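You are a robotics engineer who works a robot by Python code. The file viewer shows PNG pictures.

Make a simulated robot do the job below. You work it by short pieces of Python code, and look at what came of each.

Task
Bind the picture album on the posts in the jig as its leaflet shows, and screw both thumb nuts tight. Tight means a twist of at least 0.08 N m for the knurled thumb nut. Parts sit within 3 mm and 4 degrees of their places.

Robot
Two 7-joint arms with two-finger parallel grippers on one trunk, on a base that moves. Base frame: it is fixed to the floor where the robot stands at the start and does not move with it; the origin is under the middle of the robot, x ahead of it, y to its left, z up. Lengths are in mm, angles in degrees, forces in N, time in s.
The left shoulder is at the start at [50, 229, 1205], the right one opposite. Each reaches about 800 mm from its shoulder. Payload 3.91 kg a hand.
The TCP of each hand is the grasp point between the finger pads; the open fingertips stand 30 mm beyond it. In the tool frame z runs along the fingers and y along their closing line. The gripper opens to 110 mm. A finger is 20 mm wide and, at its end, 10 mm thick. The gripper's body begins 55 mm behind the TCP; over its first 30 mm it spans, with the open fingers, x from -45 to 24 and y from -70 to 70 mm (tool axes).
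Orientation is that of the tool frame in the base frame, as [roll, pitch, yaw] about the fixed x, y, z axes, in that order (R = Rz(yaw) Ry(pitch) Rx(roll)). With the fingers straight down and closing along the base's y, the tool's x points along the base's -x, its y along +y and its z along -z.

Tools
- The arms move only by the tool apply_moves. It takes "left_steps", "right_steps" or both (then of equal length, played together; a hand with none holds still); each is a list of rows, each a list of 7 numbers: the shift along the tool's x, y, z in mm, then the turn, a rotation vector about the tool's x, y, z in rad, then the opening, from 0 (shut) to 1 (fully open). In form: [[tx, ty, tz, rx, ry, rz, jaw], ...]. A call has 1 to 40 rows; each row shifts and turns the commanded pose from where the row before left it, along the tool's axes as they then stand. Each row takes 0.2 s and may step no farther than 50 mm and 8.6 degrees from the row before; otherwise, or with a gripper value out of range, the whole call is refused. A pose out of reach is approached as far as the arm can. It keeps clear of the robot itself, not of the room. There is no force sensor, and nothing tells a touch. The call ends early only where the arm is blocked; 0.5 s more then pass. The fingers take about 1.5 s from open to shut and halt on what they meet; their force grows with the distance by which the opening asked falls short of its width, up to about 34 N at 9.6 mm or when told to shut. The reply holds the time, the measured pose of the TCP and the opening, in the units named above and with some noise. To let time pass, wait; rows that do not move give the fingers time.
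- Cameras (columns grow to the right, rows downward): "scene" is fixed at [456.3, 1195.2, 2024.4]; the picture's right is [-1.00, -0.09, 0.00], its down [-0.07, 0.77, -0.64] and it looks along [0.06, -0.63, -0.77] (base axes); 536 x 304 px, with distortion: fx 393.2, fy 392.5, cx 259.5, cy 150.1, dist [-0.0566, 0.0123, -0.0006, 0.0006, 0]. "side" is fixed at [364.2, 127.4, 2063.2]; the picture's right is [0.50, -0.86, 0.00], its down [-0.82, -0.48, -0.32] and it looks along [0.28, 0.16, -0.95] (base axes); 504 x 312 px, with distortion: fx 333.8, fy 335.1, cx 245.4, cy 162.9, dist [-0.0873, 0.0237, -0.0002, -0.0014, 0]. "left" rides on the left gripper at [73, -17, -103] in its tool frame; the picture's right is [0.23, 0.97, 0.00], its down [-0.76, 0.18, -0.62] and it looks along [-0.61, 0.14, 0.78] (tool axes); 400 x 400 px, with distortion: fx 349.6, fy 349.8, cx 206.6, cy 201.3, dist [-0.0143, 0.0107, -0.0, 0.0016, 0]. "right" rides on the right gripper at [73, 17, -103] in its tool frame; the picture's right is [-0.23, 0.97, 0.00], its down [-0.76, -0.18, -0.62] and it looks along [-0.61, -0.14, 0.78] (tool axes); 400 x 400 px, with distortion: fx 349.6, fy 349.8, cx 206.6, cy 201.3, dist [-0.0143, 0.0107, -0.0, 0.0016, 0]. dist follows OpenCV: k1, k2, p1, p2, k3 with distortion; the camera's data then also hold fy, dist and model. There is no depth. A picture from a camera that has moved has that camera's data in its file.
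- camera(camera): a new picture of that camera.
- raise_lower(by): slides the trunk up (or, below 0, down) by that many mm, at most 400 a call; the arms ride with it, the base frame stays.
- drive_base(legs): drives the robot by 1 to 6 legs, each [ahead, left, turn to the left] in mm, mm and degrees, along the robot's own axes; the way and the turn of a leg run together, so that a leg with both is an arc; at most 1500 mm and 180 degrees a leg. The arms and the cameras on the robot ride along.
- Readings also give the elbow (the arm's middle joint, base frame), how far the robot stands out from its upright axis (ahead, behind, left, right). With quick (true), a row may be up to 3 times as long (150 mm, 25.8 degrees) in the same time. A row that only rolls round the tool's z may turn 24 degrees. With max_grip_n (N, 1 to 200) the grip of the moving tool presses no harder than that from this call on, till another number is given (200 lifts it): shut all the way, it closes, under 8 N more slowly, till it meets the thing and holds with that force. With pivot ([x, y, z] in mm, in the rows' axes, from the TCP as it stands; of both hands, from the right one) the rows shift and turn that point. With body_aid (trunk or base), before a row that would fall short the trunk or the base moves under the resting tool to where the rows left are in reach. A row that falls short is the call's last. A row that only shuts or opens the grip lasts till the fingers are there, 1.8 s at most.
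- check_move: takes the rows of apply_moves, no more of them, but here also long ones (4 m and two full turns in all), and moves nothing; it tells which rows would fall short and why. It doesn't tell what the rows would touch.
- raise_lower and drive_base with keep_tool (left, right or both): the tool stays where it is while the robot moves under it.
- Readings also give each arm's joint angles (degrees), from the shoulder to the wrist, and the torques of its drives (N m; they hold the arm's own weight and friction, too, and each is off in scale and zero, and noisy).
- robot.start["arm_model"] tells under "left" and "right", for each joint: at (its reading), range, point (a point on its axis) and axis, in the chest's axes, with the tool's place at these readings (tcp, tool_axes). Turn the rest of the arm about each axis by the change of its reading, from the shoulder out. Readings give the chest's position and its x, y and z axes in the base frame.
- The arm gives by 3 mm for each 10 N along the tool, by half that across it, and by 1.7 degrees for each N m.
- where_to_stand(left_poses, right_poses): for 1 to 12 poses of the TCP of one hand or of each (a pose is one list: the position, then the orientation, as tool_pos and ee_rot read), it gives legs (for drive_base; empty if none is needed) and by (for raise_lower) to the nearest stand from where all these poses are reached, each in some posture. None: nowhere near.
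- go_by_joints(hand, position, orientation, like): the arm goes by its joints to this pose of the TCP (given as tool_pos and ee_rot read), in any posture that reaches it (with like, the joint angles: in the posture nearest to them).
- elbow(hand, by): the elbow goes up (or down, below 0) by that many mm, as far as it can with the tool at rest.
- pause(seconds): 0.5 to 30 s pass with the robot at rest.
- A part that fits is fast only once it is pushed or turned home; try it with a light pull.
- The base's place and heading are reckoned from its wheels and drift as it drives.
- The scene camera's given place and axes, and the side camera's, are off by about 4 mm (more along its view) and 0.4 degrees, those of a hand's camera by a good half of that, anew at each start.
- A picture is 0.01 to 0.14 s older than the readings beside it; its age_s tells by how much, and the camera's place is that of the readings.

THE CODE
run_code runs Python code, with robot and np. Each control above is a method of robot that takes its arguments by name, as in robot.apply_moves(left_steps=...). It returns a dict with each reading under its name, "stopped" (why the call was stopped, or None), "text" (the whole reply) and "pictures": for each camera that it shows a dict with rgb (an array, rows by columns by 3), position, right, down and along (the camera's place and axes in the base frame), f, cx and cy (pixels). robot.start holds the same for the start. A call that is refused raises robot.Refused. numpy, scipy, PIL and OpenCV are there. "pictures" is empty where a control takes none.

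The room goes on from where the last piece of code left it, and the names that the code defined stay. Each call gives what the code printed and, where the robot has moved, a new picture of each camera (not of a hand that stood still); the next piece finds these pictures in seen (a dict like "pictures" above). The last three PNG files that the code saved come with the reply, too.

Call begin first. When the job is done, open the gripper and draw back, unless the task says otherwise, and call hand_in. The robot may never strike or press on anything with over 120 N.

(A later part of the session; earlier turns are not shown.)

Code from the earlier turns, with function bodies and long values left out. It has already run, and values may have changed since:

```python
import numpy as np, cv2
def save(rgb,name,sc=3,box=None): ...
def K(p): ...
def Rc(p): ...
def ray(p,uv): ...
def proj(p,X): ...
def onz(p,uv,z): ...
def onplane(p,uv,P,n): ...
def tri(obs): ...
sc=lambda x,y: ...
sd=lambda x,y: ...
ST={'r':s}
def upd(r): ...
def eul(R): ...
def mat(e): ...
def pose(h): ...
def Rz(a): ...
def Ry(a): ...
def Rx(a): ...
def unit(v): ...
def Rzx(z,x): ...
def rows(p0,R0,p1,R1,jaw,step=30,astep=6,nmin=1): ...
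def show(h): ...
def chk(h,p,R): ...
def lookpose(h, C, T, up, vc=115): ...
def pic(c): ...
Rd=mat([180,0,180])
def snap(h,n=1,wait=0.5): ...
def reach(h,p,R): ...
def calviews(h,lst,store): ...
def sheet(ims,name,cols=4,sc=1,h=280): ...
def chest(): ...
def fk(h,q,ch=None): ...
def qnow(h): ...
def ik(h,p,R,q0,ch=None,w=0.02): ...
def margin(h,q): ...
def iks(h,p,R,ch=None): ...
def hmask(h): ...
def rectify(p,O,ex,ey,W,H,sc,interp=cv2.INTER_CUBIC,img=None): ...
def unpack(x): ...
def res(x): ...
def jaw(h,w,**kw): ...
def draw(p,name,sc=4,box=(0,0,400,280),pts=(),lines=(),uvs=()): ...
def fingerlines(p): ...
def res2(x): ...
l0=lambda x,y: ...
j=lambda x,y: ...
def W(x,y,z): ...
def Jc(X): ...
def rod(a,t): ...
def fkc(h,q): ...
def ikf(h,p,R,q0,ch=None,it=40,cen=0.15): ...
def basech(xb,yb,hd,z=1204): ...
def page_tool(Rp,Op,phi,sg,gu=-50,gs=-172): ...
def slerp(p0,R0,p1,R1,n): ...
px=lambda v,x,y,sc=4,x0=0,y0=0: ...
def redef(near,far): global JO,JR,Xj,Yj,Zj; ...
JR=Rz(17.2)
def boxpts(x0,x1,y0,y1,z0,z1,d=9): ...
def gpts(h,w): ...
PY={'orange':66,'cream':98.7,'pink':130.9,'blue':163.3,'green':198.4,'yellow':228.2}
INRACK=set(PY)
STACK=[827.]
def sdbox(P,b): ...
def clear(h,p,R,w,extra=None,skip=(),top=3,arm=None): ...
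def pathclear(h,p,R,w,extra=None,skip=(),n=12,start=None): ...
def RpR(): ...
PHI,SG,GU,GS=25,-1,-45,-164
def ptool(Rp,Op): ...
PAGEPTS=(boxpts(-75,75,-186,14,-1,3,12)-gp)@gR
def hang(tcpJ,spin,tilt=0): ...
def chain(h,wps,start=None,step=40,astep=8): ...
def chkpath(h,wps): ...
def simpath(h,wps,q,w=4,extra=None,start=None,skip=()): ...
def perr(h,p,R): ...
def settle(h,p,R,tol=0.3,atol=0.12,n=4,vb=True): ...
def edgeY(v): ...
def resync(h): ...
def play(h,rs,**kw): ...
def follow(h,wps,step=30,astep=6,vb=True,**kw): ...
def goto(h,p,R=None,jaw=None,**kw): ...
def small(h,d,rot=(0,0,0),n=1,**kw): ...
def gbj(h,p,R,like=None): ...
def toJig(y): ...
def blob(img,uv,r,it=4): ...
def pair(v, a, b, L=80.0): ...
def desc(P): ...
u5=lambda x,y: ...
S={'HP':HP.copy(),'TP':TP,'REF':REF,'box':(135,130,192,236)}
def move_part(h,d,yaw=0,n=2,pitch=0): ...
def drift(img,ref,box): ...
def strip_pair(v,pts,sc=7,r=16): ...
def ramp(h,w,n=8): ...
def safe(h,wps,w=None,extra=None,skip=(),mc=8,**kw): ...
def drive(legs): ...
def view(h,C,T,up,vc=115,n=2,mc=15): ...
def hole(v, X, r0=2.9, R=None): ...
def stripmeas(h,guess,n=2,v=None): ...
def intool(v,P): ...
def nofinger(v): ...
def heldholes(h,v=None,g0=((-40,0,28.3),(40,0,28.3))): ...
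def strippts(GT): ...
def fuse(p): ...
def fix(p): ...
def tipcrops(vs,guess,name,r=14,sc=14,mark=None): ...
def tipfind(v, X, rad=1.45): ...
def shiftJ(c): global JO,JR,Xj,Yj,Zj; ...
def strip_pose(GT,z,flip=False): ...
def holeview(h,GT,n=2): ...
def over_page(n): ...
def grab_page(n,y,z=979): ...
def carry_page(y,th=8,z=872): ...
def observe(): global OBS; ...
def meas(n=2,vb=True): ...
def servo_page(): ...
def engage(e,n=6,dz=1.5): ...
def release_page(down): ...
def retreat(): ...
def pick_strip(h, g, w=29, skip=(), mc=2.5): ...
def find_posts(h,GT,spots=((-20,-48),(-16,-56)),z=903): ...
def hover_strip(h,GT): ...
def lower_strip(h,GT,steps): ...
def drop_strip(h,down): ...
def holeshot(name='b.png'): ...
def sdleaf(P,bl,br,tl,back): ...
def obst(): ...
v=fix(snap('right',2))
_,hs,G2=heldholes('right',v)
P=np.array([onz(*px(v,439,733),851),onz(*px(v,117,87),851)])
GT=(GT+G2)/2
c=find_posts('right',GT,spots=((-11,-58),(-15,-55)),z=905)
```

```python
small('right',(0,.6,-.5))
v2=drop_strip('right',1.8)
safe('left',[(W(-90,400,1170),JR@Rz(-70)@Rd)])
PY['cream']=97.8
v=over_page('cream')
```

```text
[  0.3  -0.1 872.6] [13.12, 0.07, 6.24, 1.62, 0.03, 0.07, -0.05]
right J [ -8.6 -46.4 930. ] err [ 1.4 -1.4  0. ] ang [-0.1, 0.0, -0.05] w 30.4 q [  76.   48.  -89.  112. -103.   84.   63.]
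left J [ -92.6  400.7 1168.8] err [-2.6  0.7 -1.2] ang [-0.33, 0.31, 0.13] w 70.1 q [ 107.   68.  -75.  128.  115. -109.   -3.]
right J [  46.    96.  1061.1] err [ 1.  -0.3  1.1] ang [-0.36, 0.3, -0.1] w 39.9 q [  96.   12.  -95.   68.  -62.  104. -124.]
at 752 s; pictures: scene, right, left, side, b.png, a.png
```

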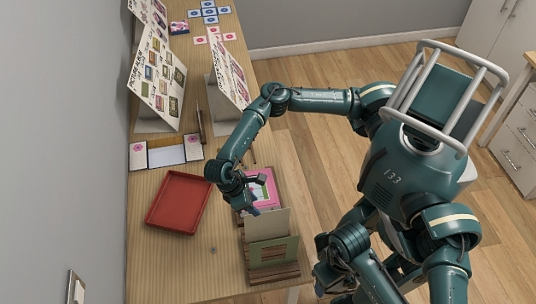

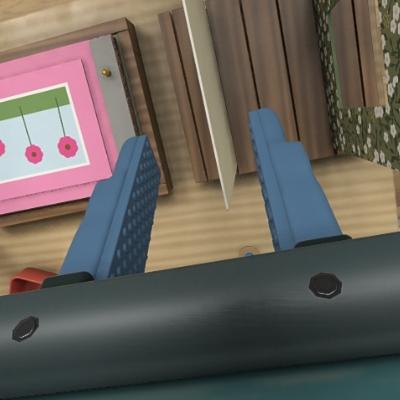

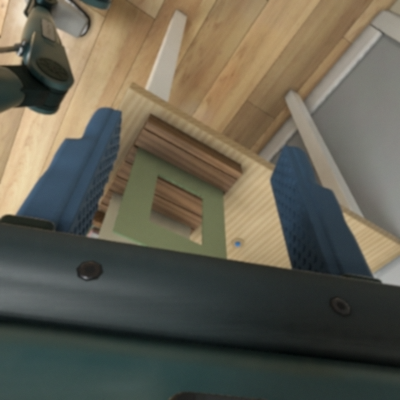

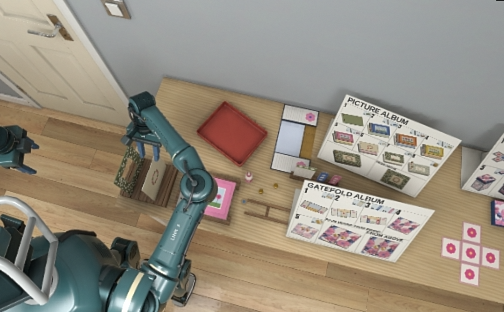

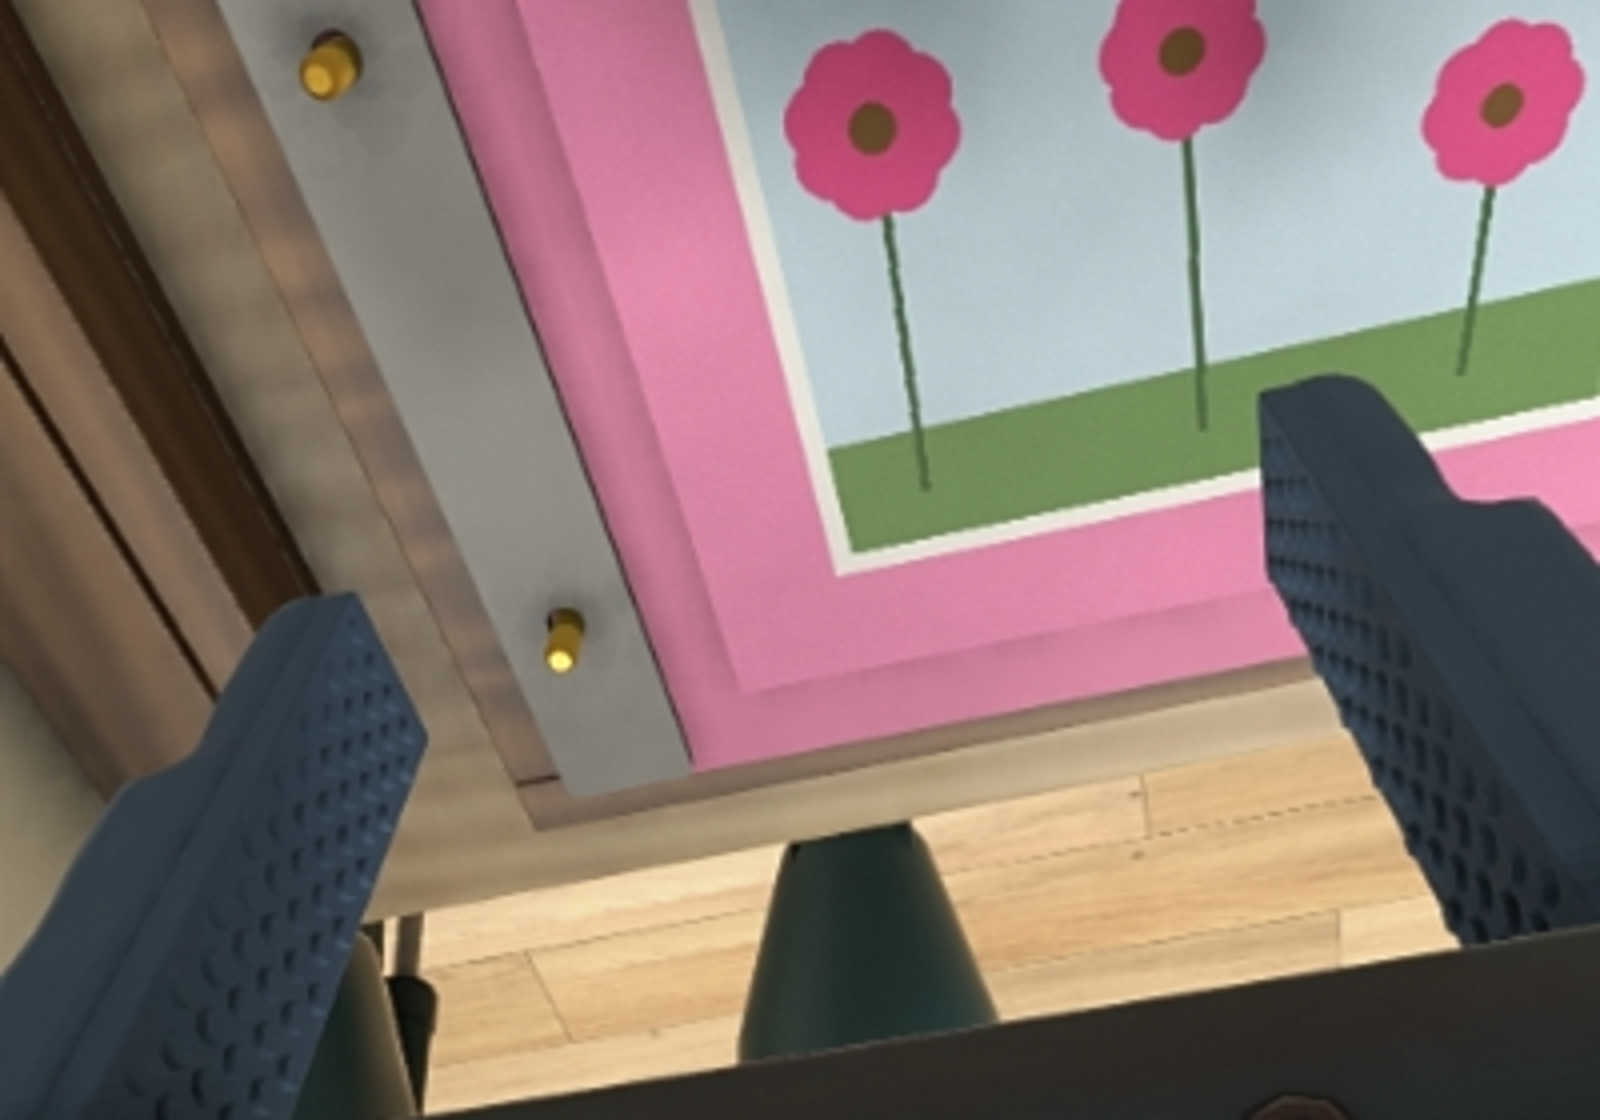

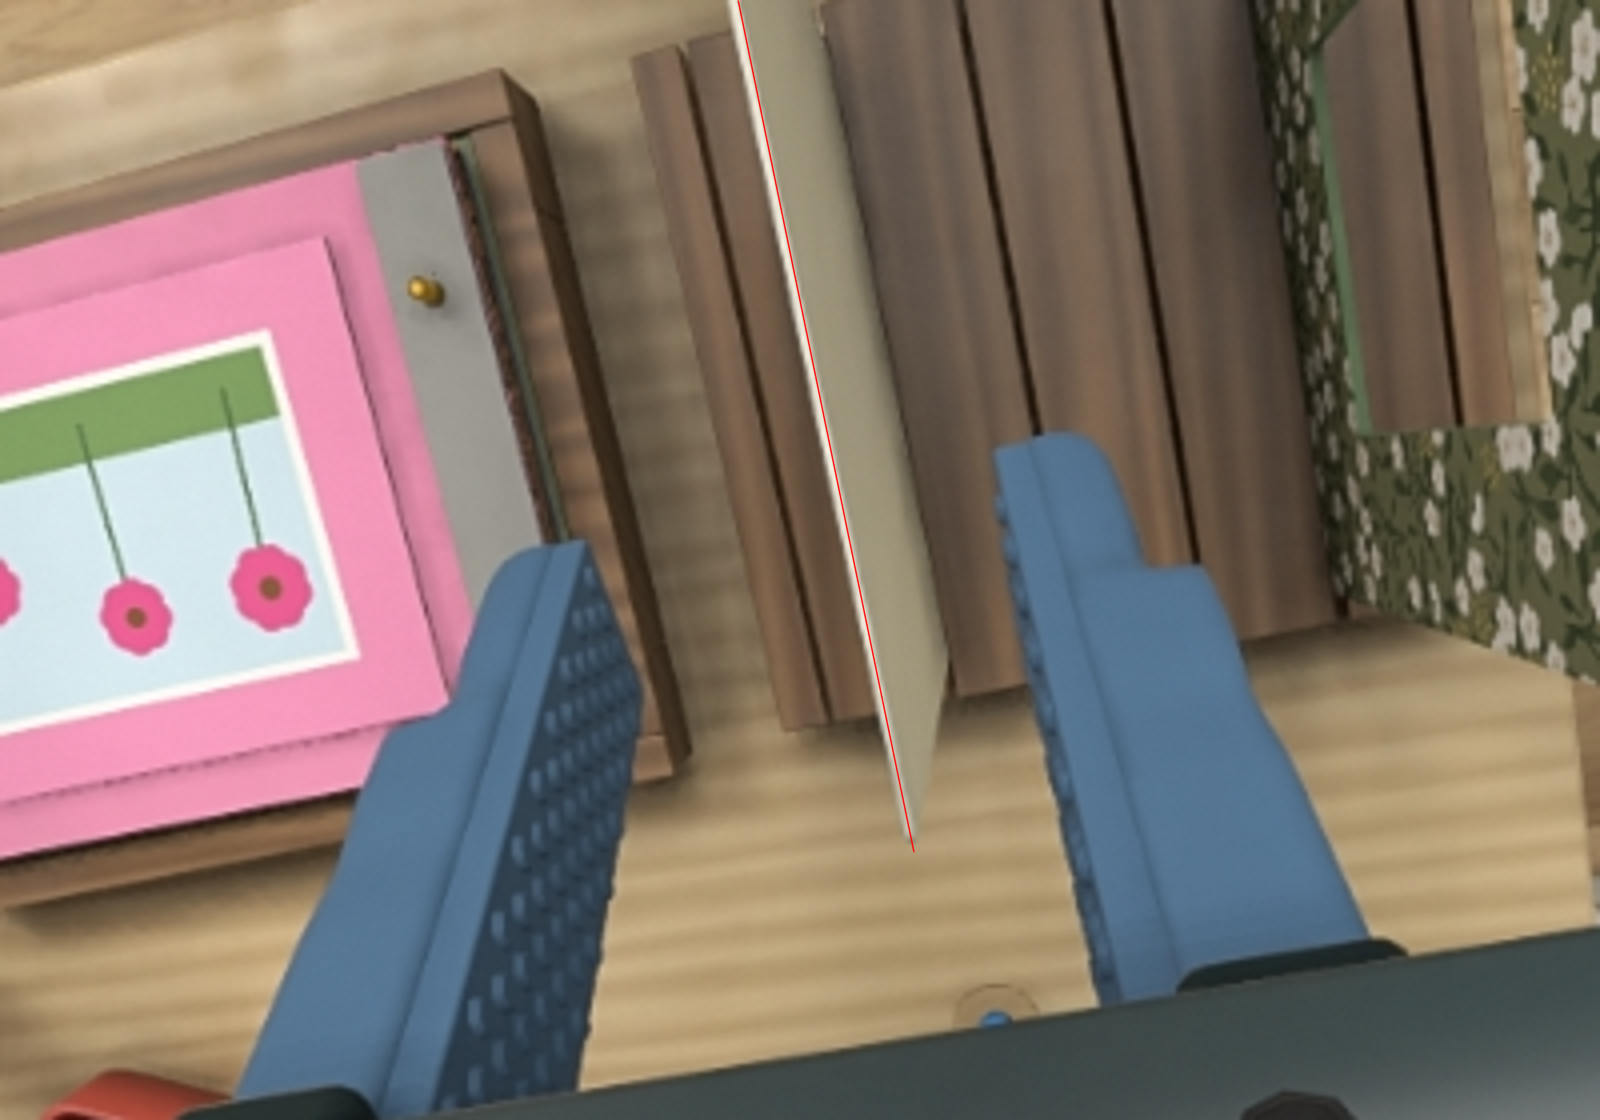

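```python
grab_page('cream',97.5)
assert ST['r']['right_gripper_width']<3
carry_page(97.5,th=6.5,z=870)
observe()
```

```text
right J [  45.    96.9 1035.9] err [-0.  -0.6  0.9] ang [-0.36, -0.2, -0.2] w 17.0 q [  94.   12.  -96.   68.  -64.  101. -124.]
right J [ 45.1  97.8 976.6] err [ 0.1  0.3 -2.4] ang [-0.36, -0.2, -0.2] w 17.0 q [  88.   11.  -98.   68.  -68.   96. -126.]
grip 0.6
0.6 [16.35, 0.13, 6.19, -0.55, 0.35, 0.29, 0.02]
right J [ -43.9 -181.6  889.8] err [ 1.1 -0.7  1.2] ang [0.07, -0.32, -0.2] w 0.6 q [  73.   75. -130.   88.   28.   63.  -65.]
left J [ -25.2   -2.2 1061.8] err [-0.6  0.9  0.2] ang [0.15, 0.07, -0.27] w 70.1 q [103. -11. -94.  89.  81. -90. -98.]
left J [-26.1  -2.9 931.6] err [-1.5  0.1  0. ] ang [0.03, 0.01, -0.11] w 70.1 q [  89.  -14. -107.   86.   68.  -80.  -92.]
tips [  0.1  -0.5 851.   -0. ]
holes [  0.6 -22.8 870.4  -0.2] [(array([246.6, 179.2]), np.float64(2.6778112674351053), np.float64(0.027302936409952405)), (array([237.4,  20. ]), np.float64(2.6637874489017865), np.float64(0.035781312711751))]
(np.int64(128), np.int64(213), np.int64(186), np.int64(243))
at 780 s; pictures: scene, right, left, side, a.png
```

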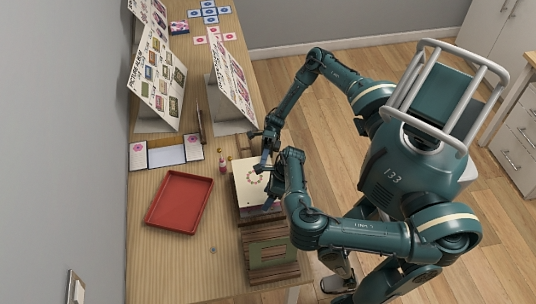

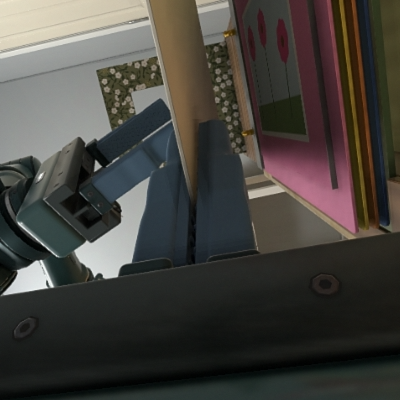

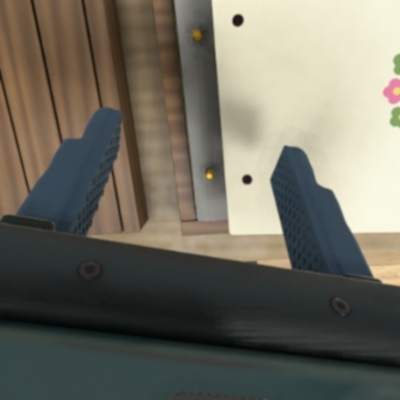

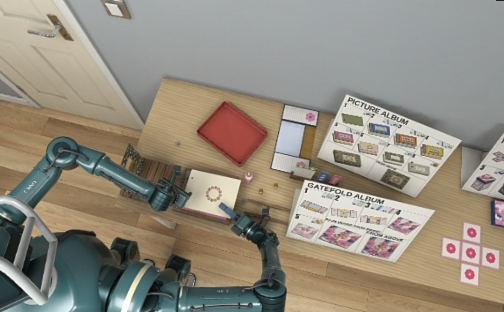

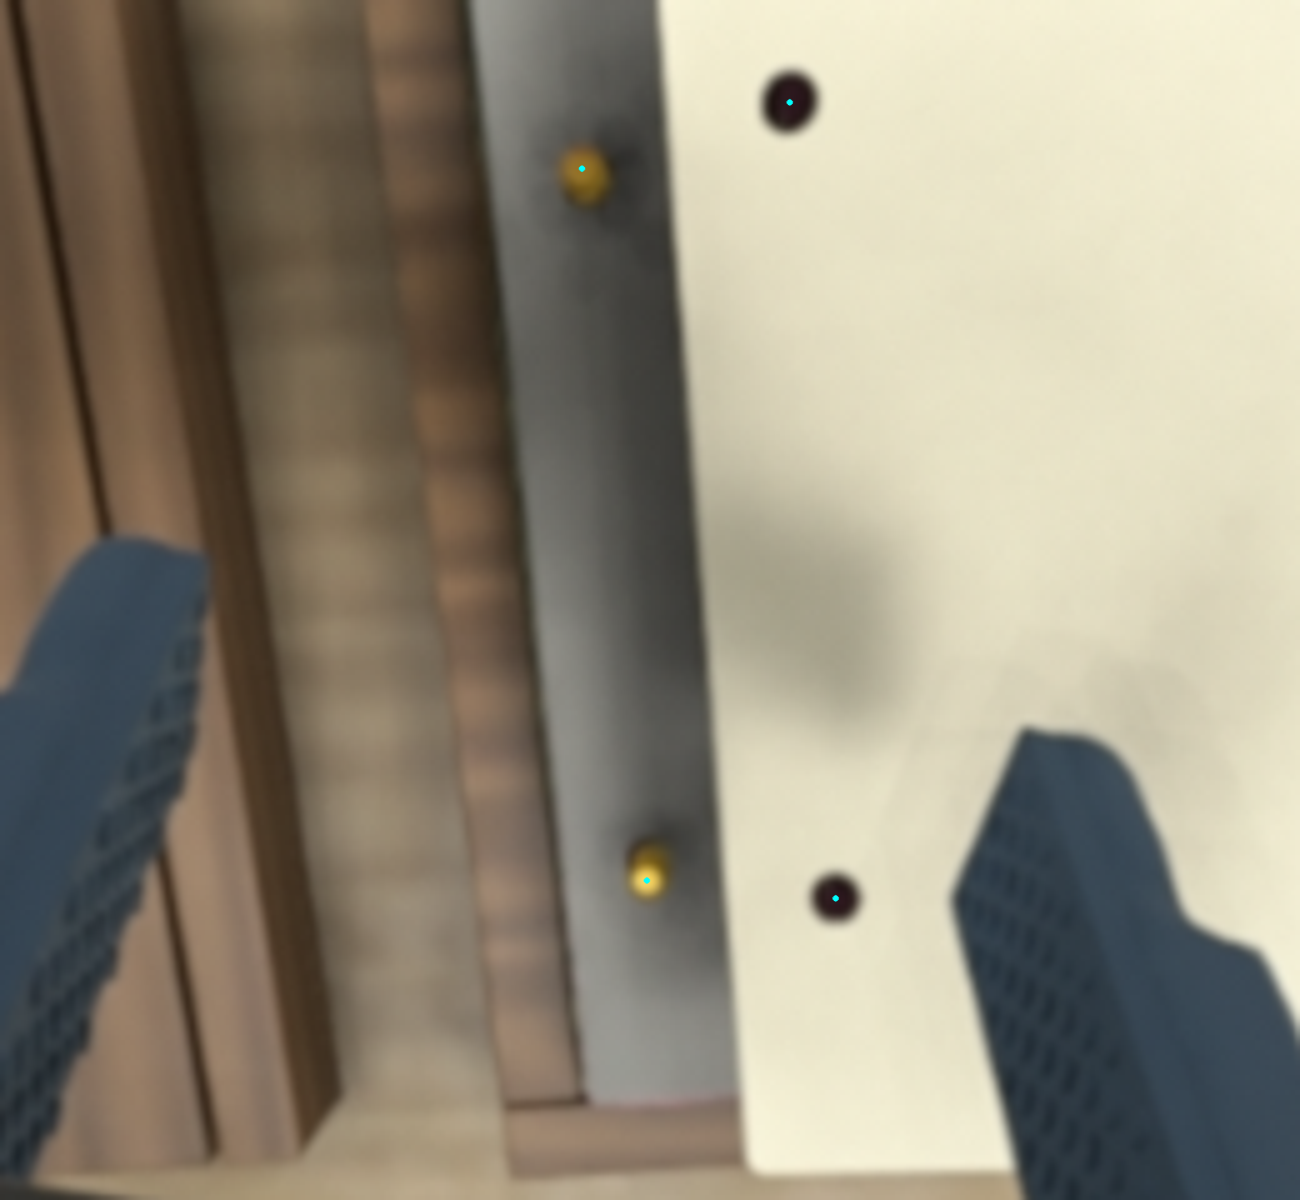

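```python
np.set_printoptions(precision=2)
S['box']=(122,205,186,236)
S['tips'][1]=S['tips'][1]+[.2,0]; S['TP']=pair(S['REF'],*S['tips'])
e=servo_page(); holeshot()
if np.hypot(*e[:2])<0.56 and abs(e[3])<.45 and 2<e[2]<4.3 and all(2.4<h[1]<3.2 for h in S['hs']): engage(e,5)
```

```text
off [-0.29 -0.73 12.8  -0.1 ] drift [ 0.   -0.07] 1.0 r 2.65 2.66
off [-0.03 -0.06 10.29 -0.08] drift [-0.02 -0.07] 1.0 r 2.68 2.66
off [ 0.04 -0.19  8.58 -0.07] drift [ 0.01 -0.04] 1.0 r 2.67 2.66
off [ 0.02 -0.18  6.64 -0.05] drift [-0.01 -0.04] 1.0 r 2.73 2.67
off [-0.   -0.14  5.36 -0.06] drift [-0.   -0.03] 1.0 r 2.79 2.66
off [ 0.09  0.84  3.82 -0.03] drift [-0.   -0.03] 1.0 r 2.78 2.66
off [ 0.06 -0.24  5.75 -0.09] drift [ 0.   -0.05] 1.0 r 2.75 2.66
off [-0.03 -0.1   4.3  -0.05] drift [-0.   -0.01] 1.0 r 2.83 2.67
off [-0.02 -0.07  3.15 -0.04] drift [ 0.   -0.04] 1.0 r 2.85 2.68
[ -45.72 -160.63  871.8 ] [-96.0, -2.7, -7.1] [7.86, 4.17, 4.5, 0.55, 0.31, 0.94, 0.0]
[ -46.01 -159.59  870.3 ] [-96.0, -2.8, -7.1] [8.08, 4.05, 4.29, 0.7, 0.35, 0.93, -0.02]
[ -46.5 -158.8  870.1] [-96.0, -2.8, -7.1] [8.22, 3.84, 4.36, 0.99, 0.39, 0.87, -0.01]
[ -46.15 -158.7   867.7 ] [-95.9, -2.8, -7.1] [7.87, 3.18, 4.75, 1.21, 0.14, 0.87, -0.04]
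[ -46.22 -157.94  866.4 ] [-95.8, -2.7, -7.1] [8.07, 3.27, 4.04, 1.51, 0.07, 0.81, -0.02]
at 796 s; pictures: scene, right, side, b.png, a.png
```

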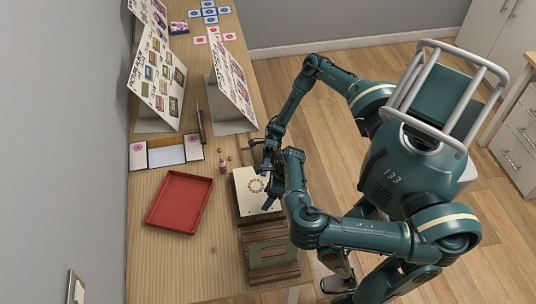

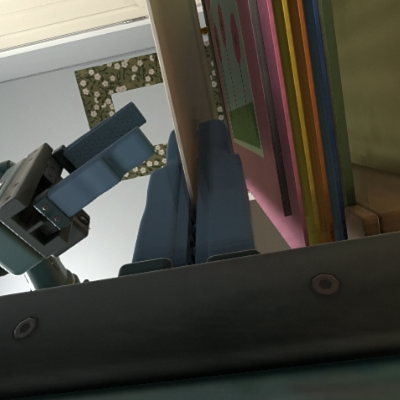

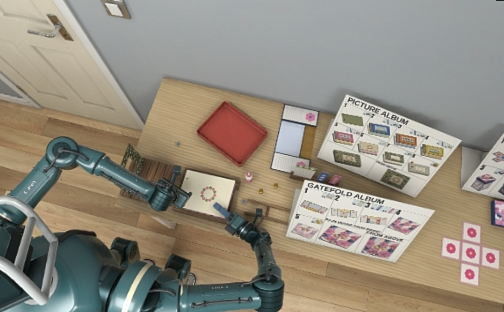

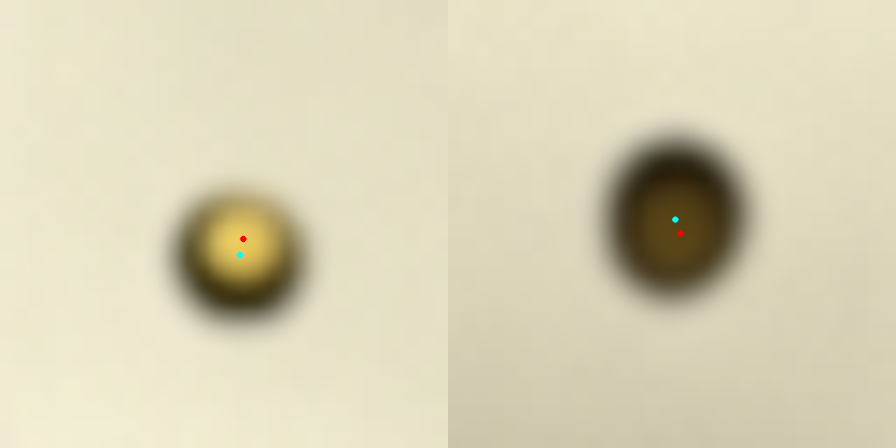

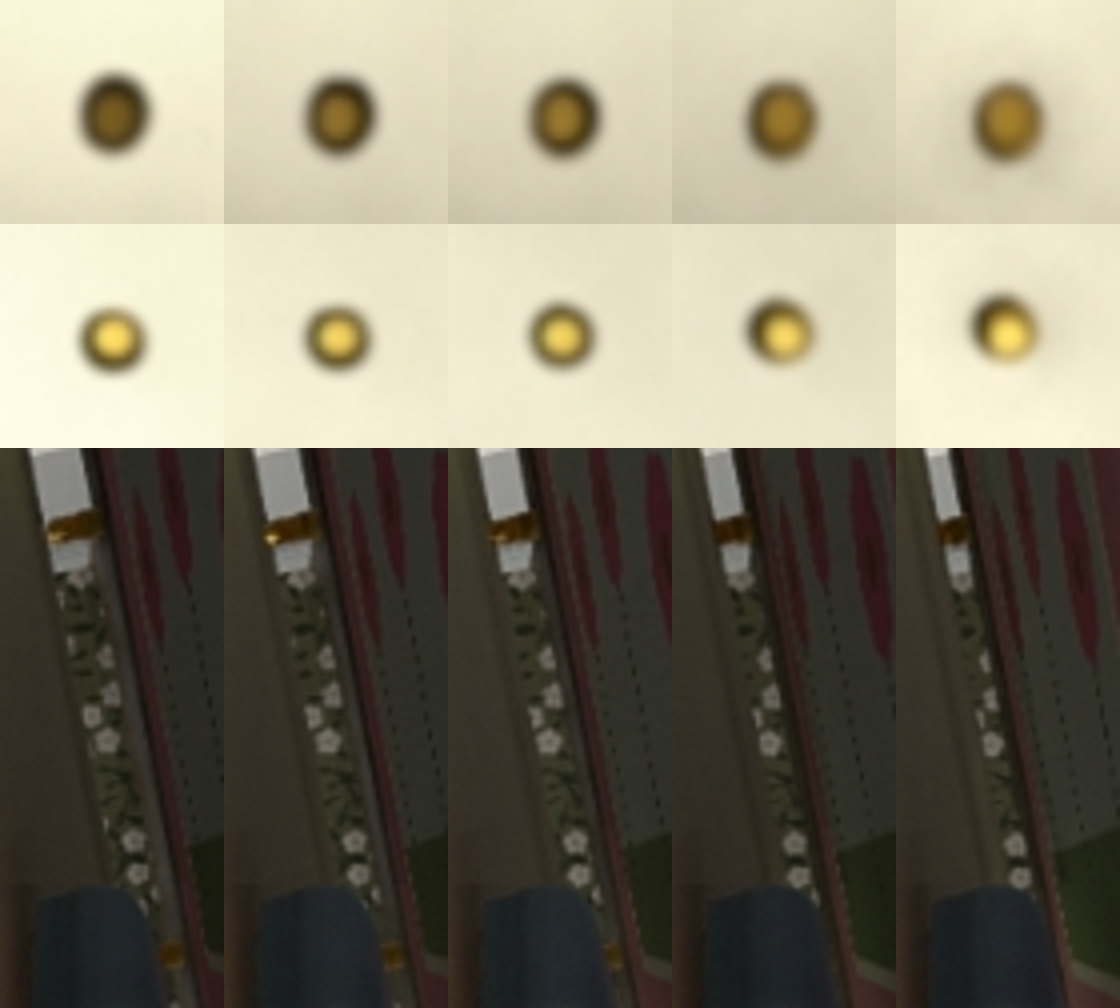

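```python
np.set_printoptions(precision=1)
move_part('right',[0,-.9,-.7],n=1)
release_page(2.0)
```

```text
[ -46.3 -157.9  863.4] [8.13, 4.48, 4.52, 0.27, 0.31, 0.86, -0.03]
[(4.3, 'finger', 'stack'), (5.8, 'body', 'jig')]
open to 9
at 805 s; pictures: scene, right, side, a.png, b.png
```

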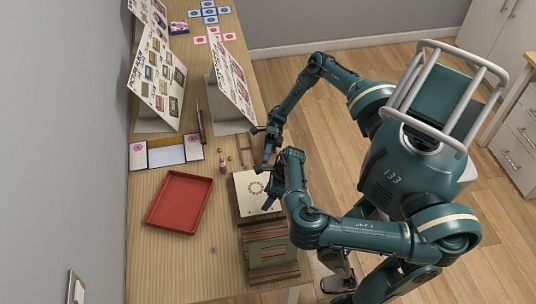

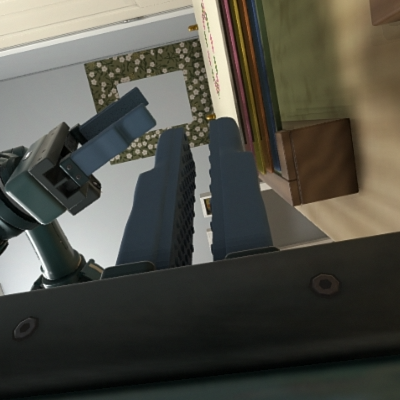

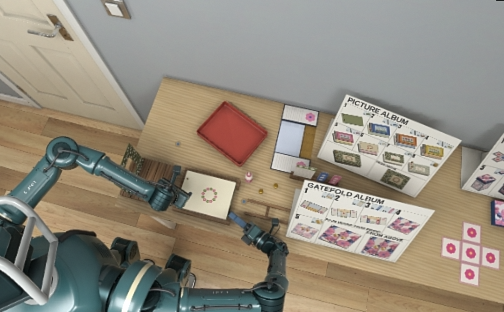

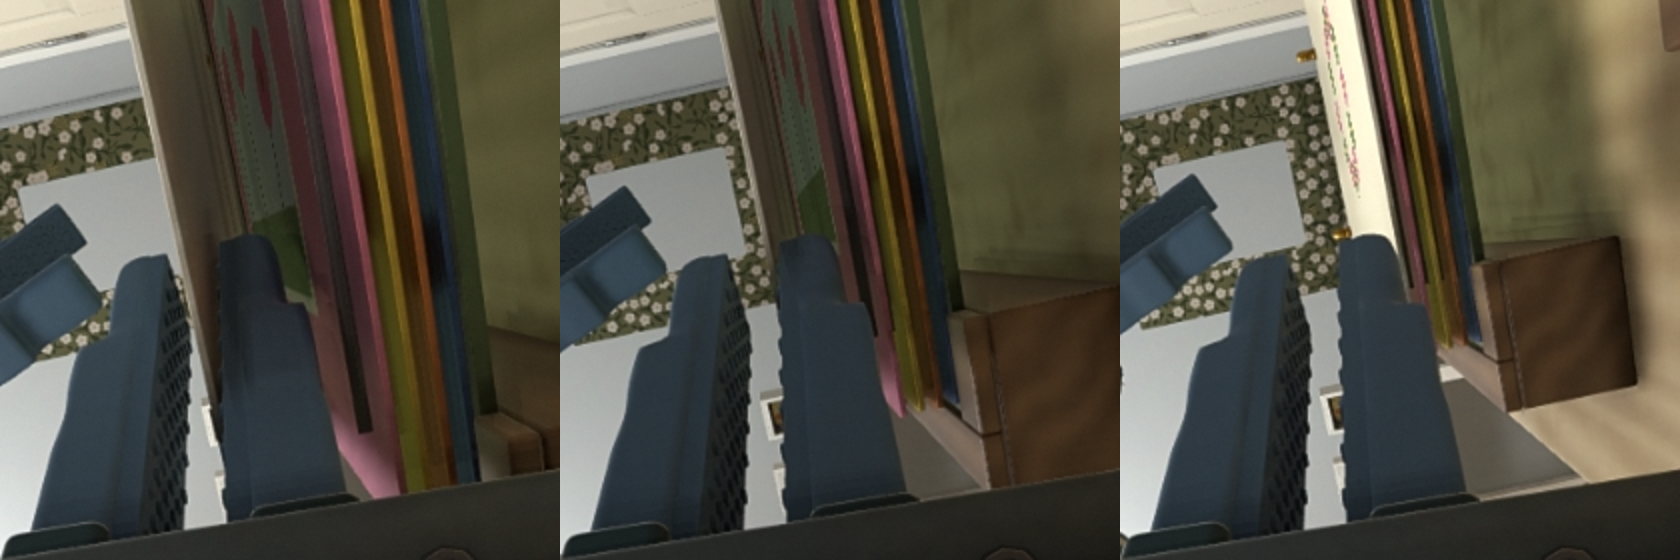

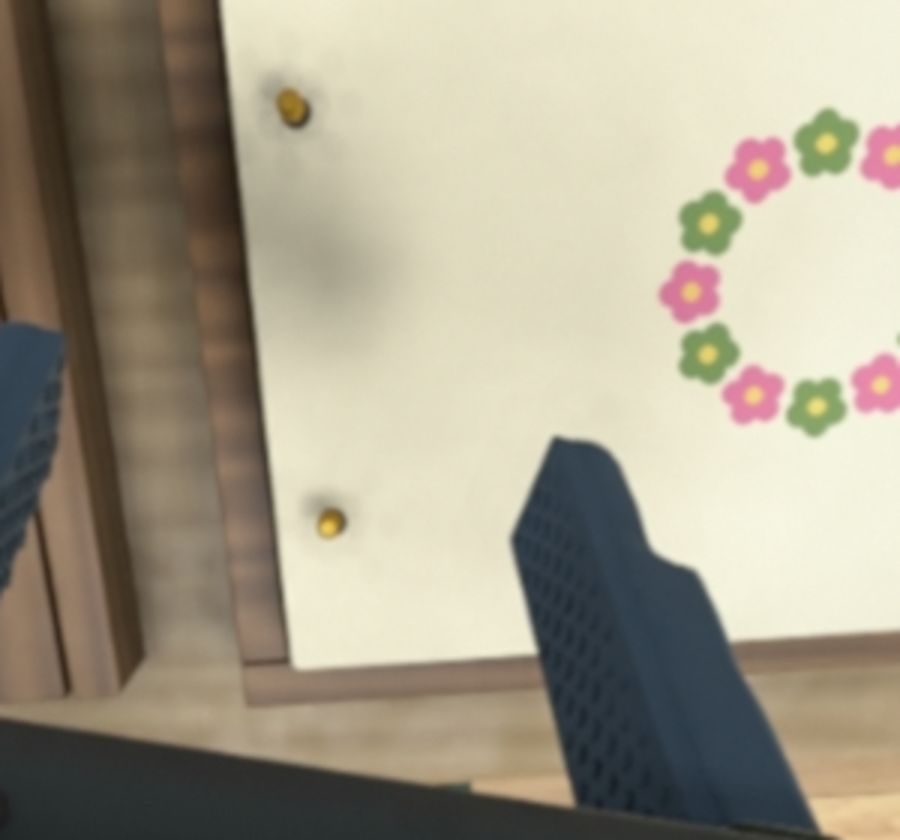

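```python
import inspect
STACK[0]=843.2
try:
    retreat()
except Exception as ex:
    print('ERR',ex)
print(Jc(pose('right')[0]),Jc(pose('left')[0]))
```

```text
left J [ -64.   279.4 1169.6] err [-4.  -0.6 -0.4] ang [-0.38, -0.18, 0.03] w 70.1 q [ 108.   43.  -79.  119.  114. -103.  -28.]
right J [ -18.  -188.6 1078.2] err [ 2.   1.4 -1.8] ang [-0.14, 0.21, -0.02] w 8.9 q [ 82.  93. -77. 121. -72.  58.  30.]
[ -18.  -188.6 1078.2] [ -63.8  279.2 1169.7]
at 813 s; pictures: scene, right, left, side
```

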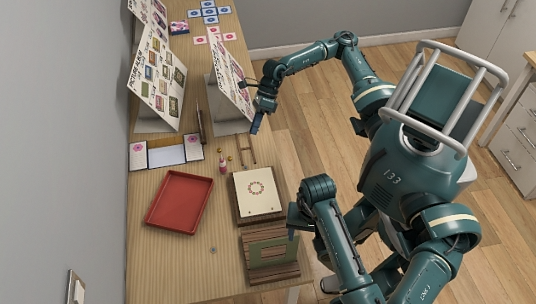

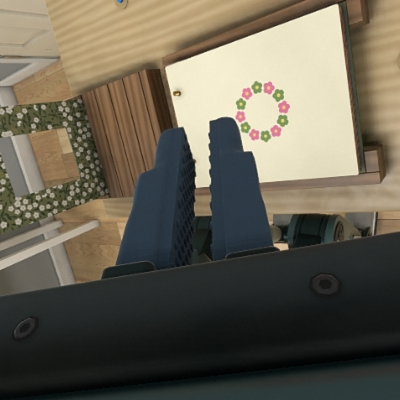

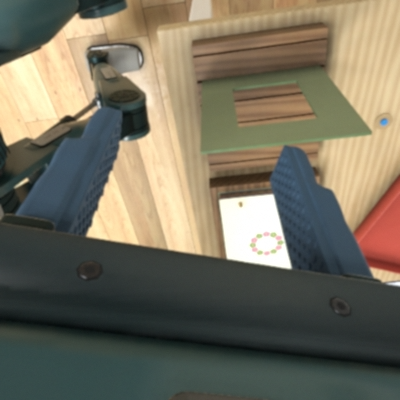

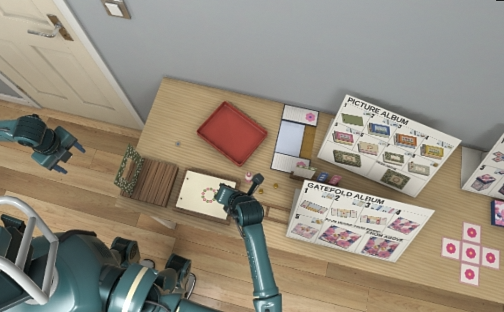

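```python
safe('left',[(W(-90,400,1170),JR@Rz(-70)@Rd)])
v=over_page('green')
print(PY,INRACK,STACK)
```

```text
left J [ -92.3  398.9 1171.1] err [-2.3 -1.1  1.1] ang [-0.23, 0.34, 0.23] w 70.1 q [ 111.   68.  -79.  128.  116. -108.   -3.]
right J [  46.4  198.7 1057.7] err [ 1.4  3.4 -2.3] ang [-0.18, 0.3, 0.12] w 39.8 q [  93.   -7.  -91.   50.  -66.  105. -122.]
{'orange': 66, 'cream': 97.8, 'pink': 129.8, 'blue': 163.3, 'green': 196.8, 'yellow': 226.2} {'green'} [843.2]
at 824 s; pictures: scene, right, left, side, a.png
```

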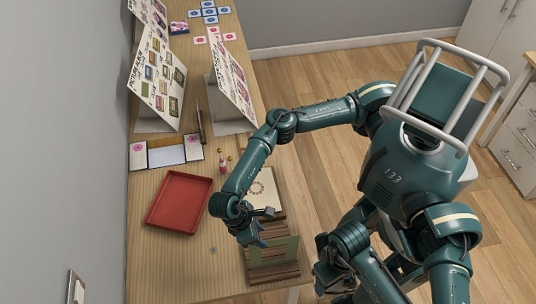

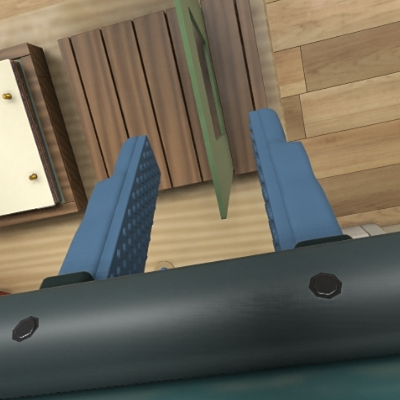

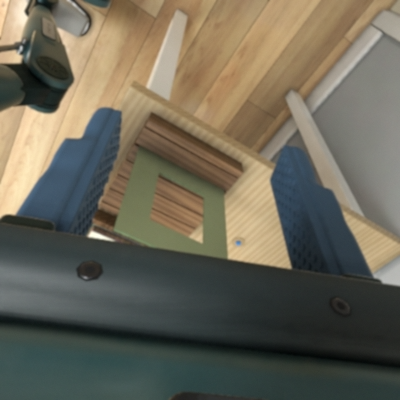

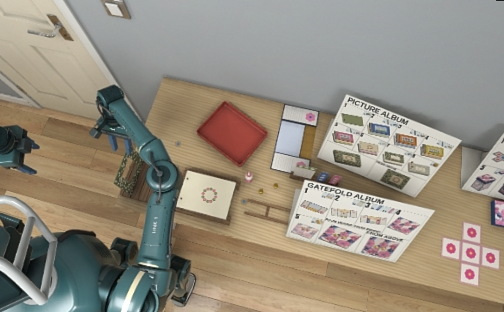

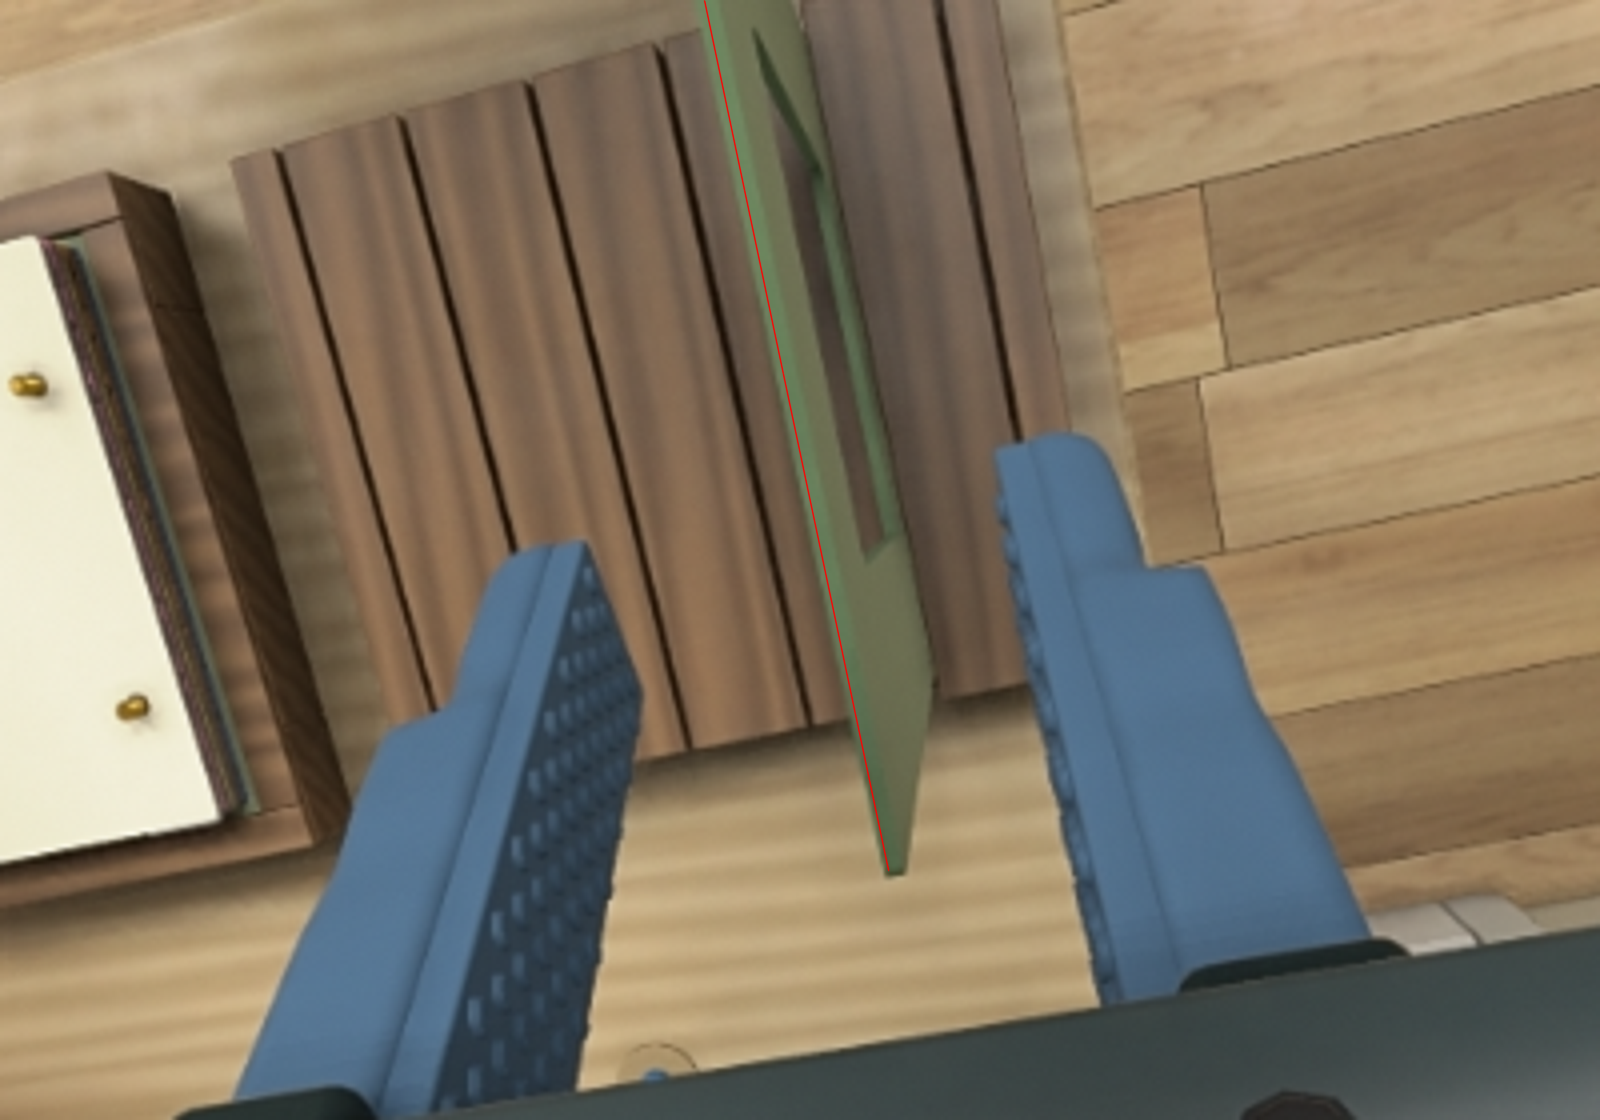

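```python
def ony(v,uv,y):
    o,d=ray(v,uv); oJ=Jc(o); dJ=JR.T@d; return oJ+dJ*(y-oJ[1])/dJ[1]
for nm,(x,y) in dict(win1=(756,30),win2=(866,560),win3=(896,535),corner=(906,875),corner0=(888,876),bot=(935,680)).items():
    uv=px(v,x,y); print(nm,uv,ony(v,uv,199.2),Jc(onz(v,uv,1003)))
vl=fix(snap('left',2)); vs=pic('scene')
draw(vl,'b.png',5,(80,100,280,280),lines=[[W(-75,199,1003),W(75,199,1003),W(75,199,825)],[W(-75,199,1003),W(-75,199,825)]])
```

```text
Traceback (most recent call last):
  File "code103", line 5, in <module>
    uv=px(v,x,y); print(nm,uv,ony(v,uv,199.2),Jc(onz(v,uv,1003)))
                              ~~~^^^^^^^^^^^^
  File "code103", line 3, in ony
    o,d=ray(v,uv); oJ=Jc(o); dJ=JR.T@d; return oJ+dJ*(y-oJ[1])/dJ[1]
        ~~~^^^^^^
  File "code2", line 7, in ray
    n=cv2.undistortPoints(np.array([[uv]],float),K(p),np.array(p['dist'],float))[0,0]
                          ~~~~~~~~^^^^^^^^^^^^^^
ValueError: setting an array element with a sequence. The requested array has an inhomogeneous shape after 3 dimensions. The detected shape was (1, 1, 2) + inhomogeneous part.
at 824 s; pictures: none, as the robot has not moved
```

```python
for nm,(x,y) in dict(win1=(756,30),win2=(866,560),win3=(896,535),corner=(906,875),corner0=(888,876),bot=(935,680)).items():
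    uv=((x+.5)/4-.5,(y+.5)/4-.5); print(nm,uv,ony(v,uv,199.2),Jc(onz(v,uv,1003)))
vl=fix(snap('left',2))
draw(vl,'b.png',5,(80,100,280,280),lines=[[W(-75,199,1003),W(75,199,1003),W(75,199,825)],[W(-75,199,1003),W(-75,199,825)]])
```

```text
win1 (188.625, 7.125) [-36.7 199.2 969.4] [ -26.6  201.9 1003. ]
win2 (216.125, 139.625) [ 35.7 199.2 967.1] [  34.  202. 1003.]
win3 (223.625, 133.375) [ 36.5 199.2 874.6] [  31.8  206.2 1003. ]
corner (226.125, 218.375) [  73.2  199.2 1006. ] [  74.1  198.9 1003. ]
corner0 (221.625, 218.625) [  67.2  199.2 1026.5] [  73.8  196.6 1003. ]
bot (233.375, 169.625) [ 74.7 199.2 830.3] [  50.1  207.4 1003. ]
at 824 s; pictures: scene, side, b.png
```

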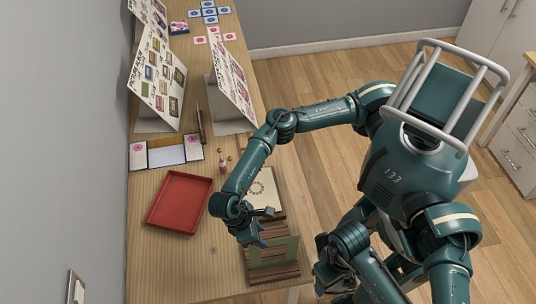

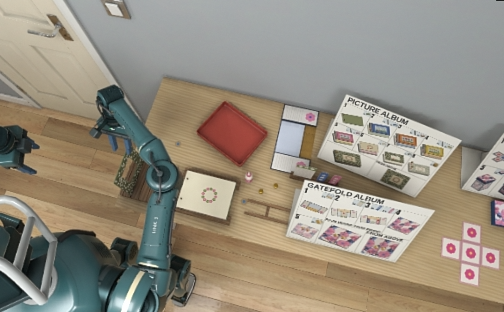

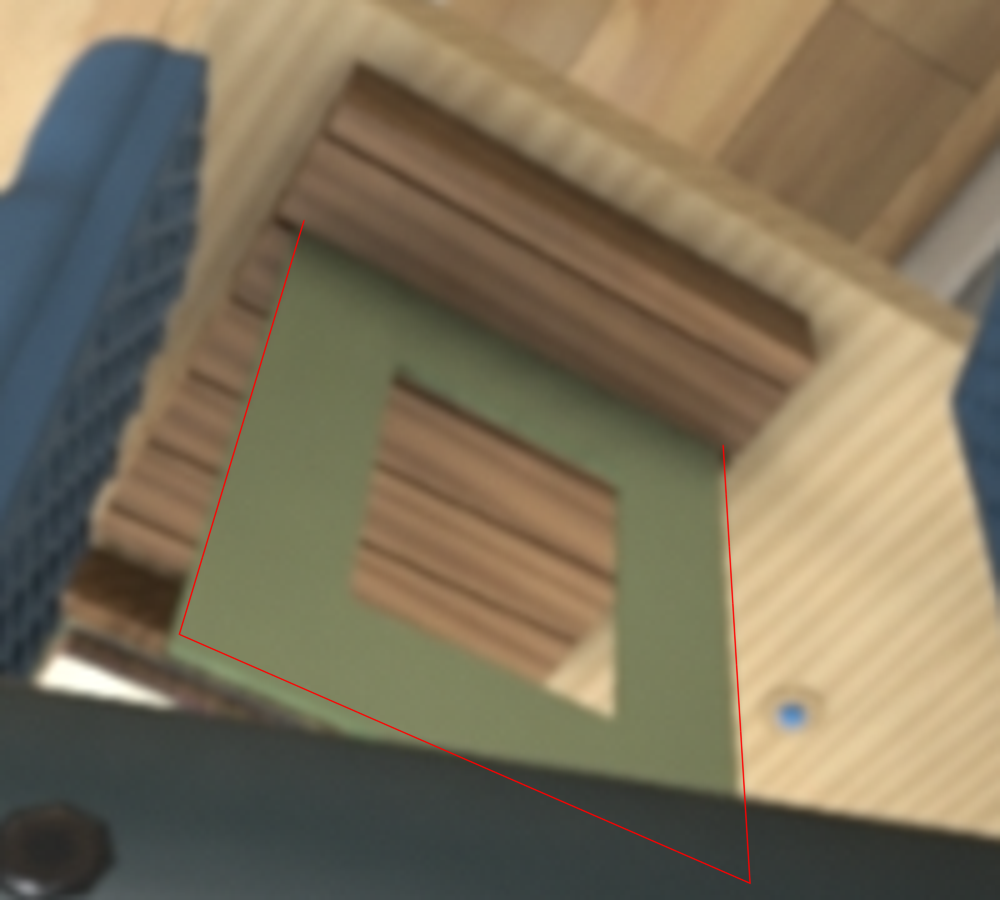

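```python
PY['green']=197.7
grab_page('green',197.7,z=983)
```

```text
right J [  46.2  200.2 1032.3] err [ 1.2  2.5 -2.7] ang [-0.18, 0.3, -0.18] w 17.0 q [  91.   -7.  -92.   49.  -67.  103. -123.]
right J [ 44.9 199.1 980.5] err [-0.1  1.4 -2.5] ang [-0.18, 0.3, -0.18] w 17.0 q [  86.   -7.  -95.   49.  -70.   99. -125.]
trim [-0.1  1.2 -2.4]
grip 2.0
1.7 [16.48, -1.33, 5.08, -0.65, 0.35, 0.35, -0.06]
at 831 s; pictures: scene, right, side
```

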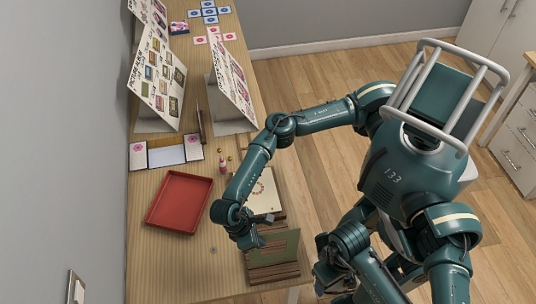

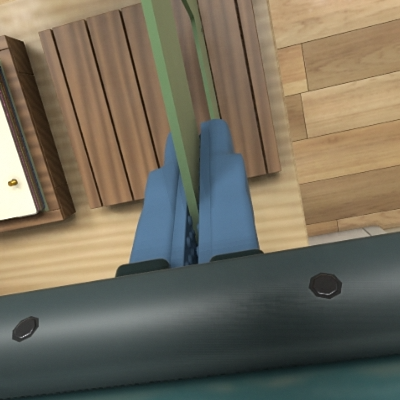

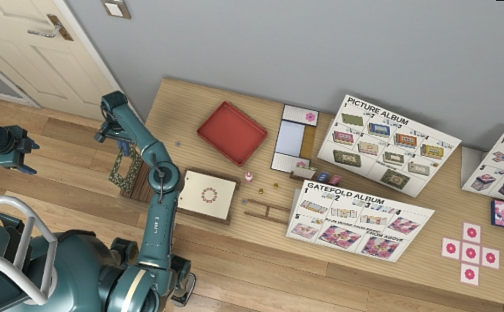

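```python
print(GU,GS)
th=7.5; z=874
wp=toJig(197.7)[:-1]+[ptool(JR@Rx(-th),W(0,-24,z+20)),ptool(JR@Rx(-th),W(0,-24,z))]
safe('right',wp,w=4,extra=PAGEPTS,mc=5,step=20,astep=4.5)
gp=np.array([-45.,-168.,0.])
observe()
```

```text
-45 -164
right J [ -45.3 -184.7  895.2] err [-0.3  1.9 -0.2] ang [-0.19, 0.05, 0.13] w 1.7 q [  72.   76. -126.   89.   25.   62.  -62.]
left J [ -27.8   -3.8 1063. ] err [-3.2 -0.7  1.4] ang [0.03, 0.01, 0.09] w 70.1 q [102. -11. -93.  89.  81. -91. -97.]
left J [-26.6  -2.8 934. ] err [-2.   0.2  2.4] ang [-0.06, 0.04, -0.04] w 70.1 q [  91.  -13. -107.   87.   70.  -80.  -92.]
tips [  0.4  -0.7 850.3  -0. ]
holes [ -0.9 -14.9 881.9   0.6] [(array([233.7, 187.9]), np.float64(3.4356869080625376), np.float64(0.23851447440789286)), (array([220.2,  22. ]), np.float64(3.235866184458042), np.float64(0.15429051389653936))]
(np.int64(128), np.int64(212), np.int64(186), np.int64(242))
at 855 s; pictures: scene, right, left, side, a.png
```

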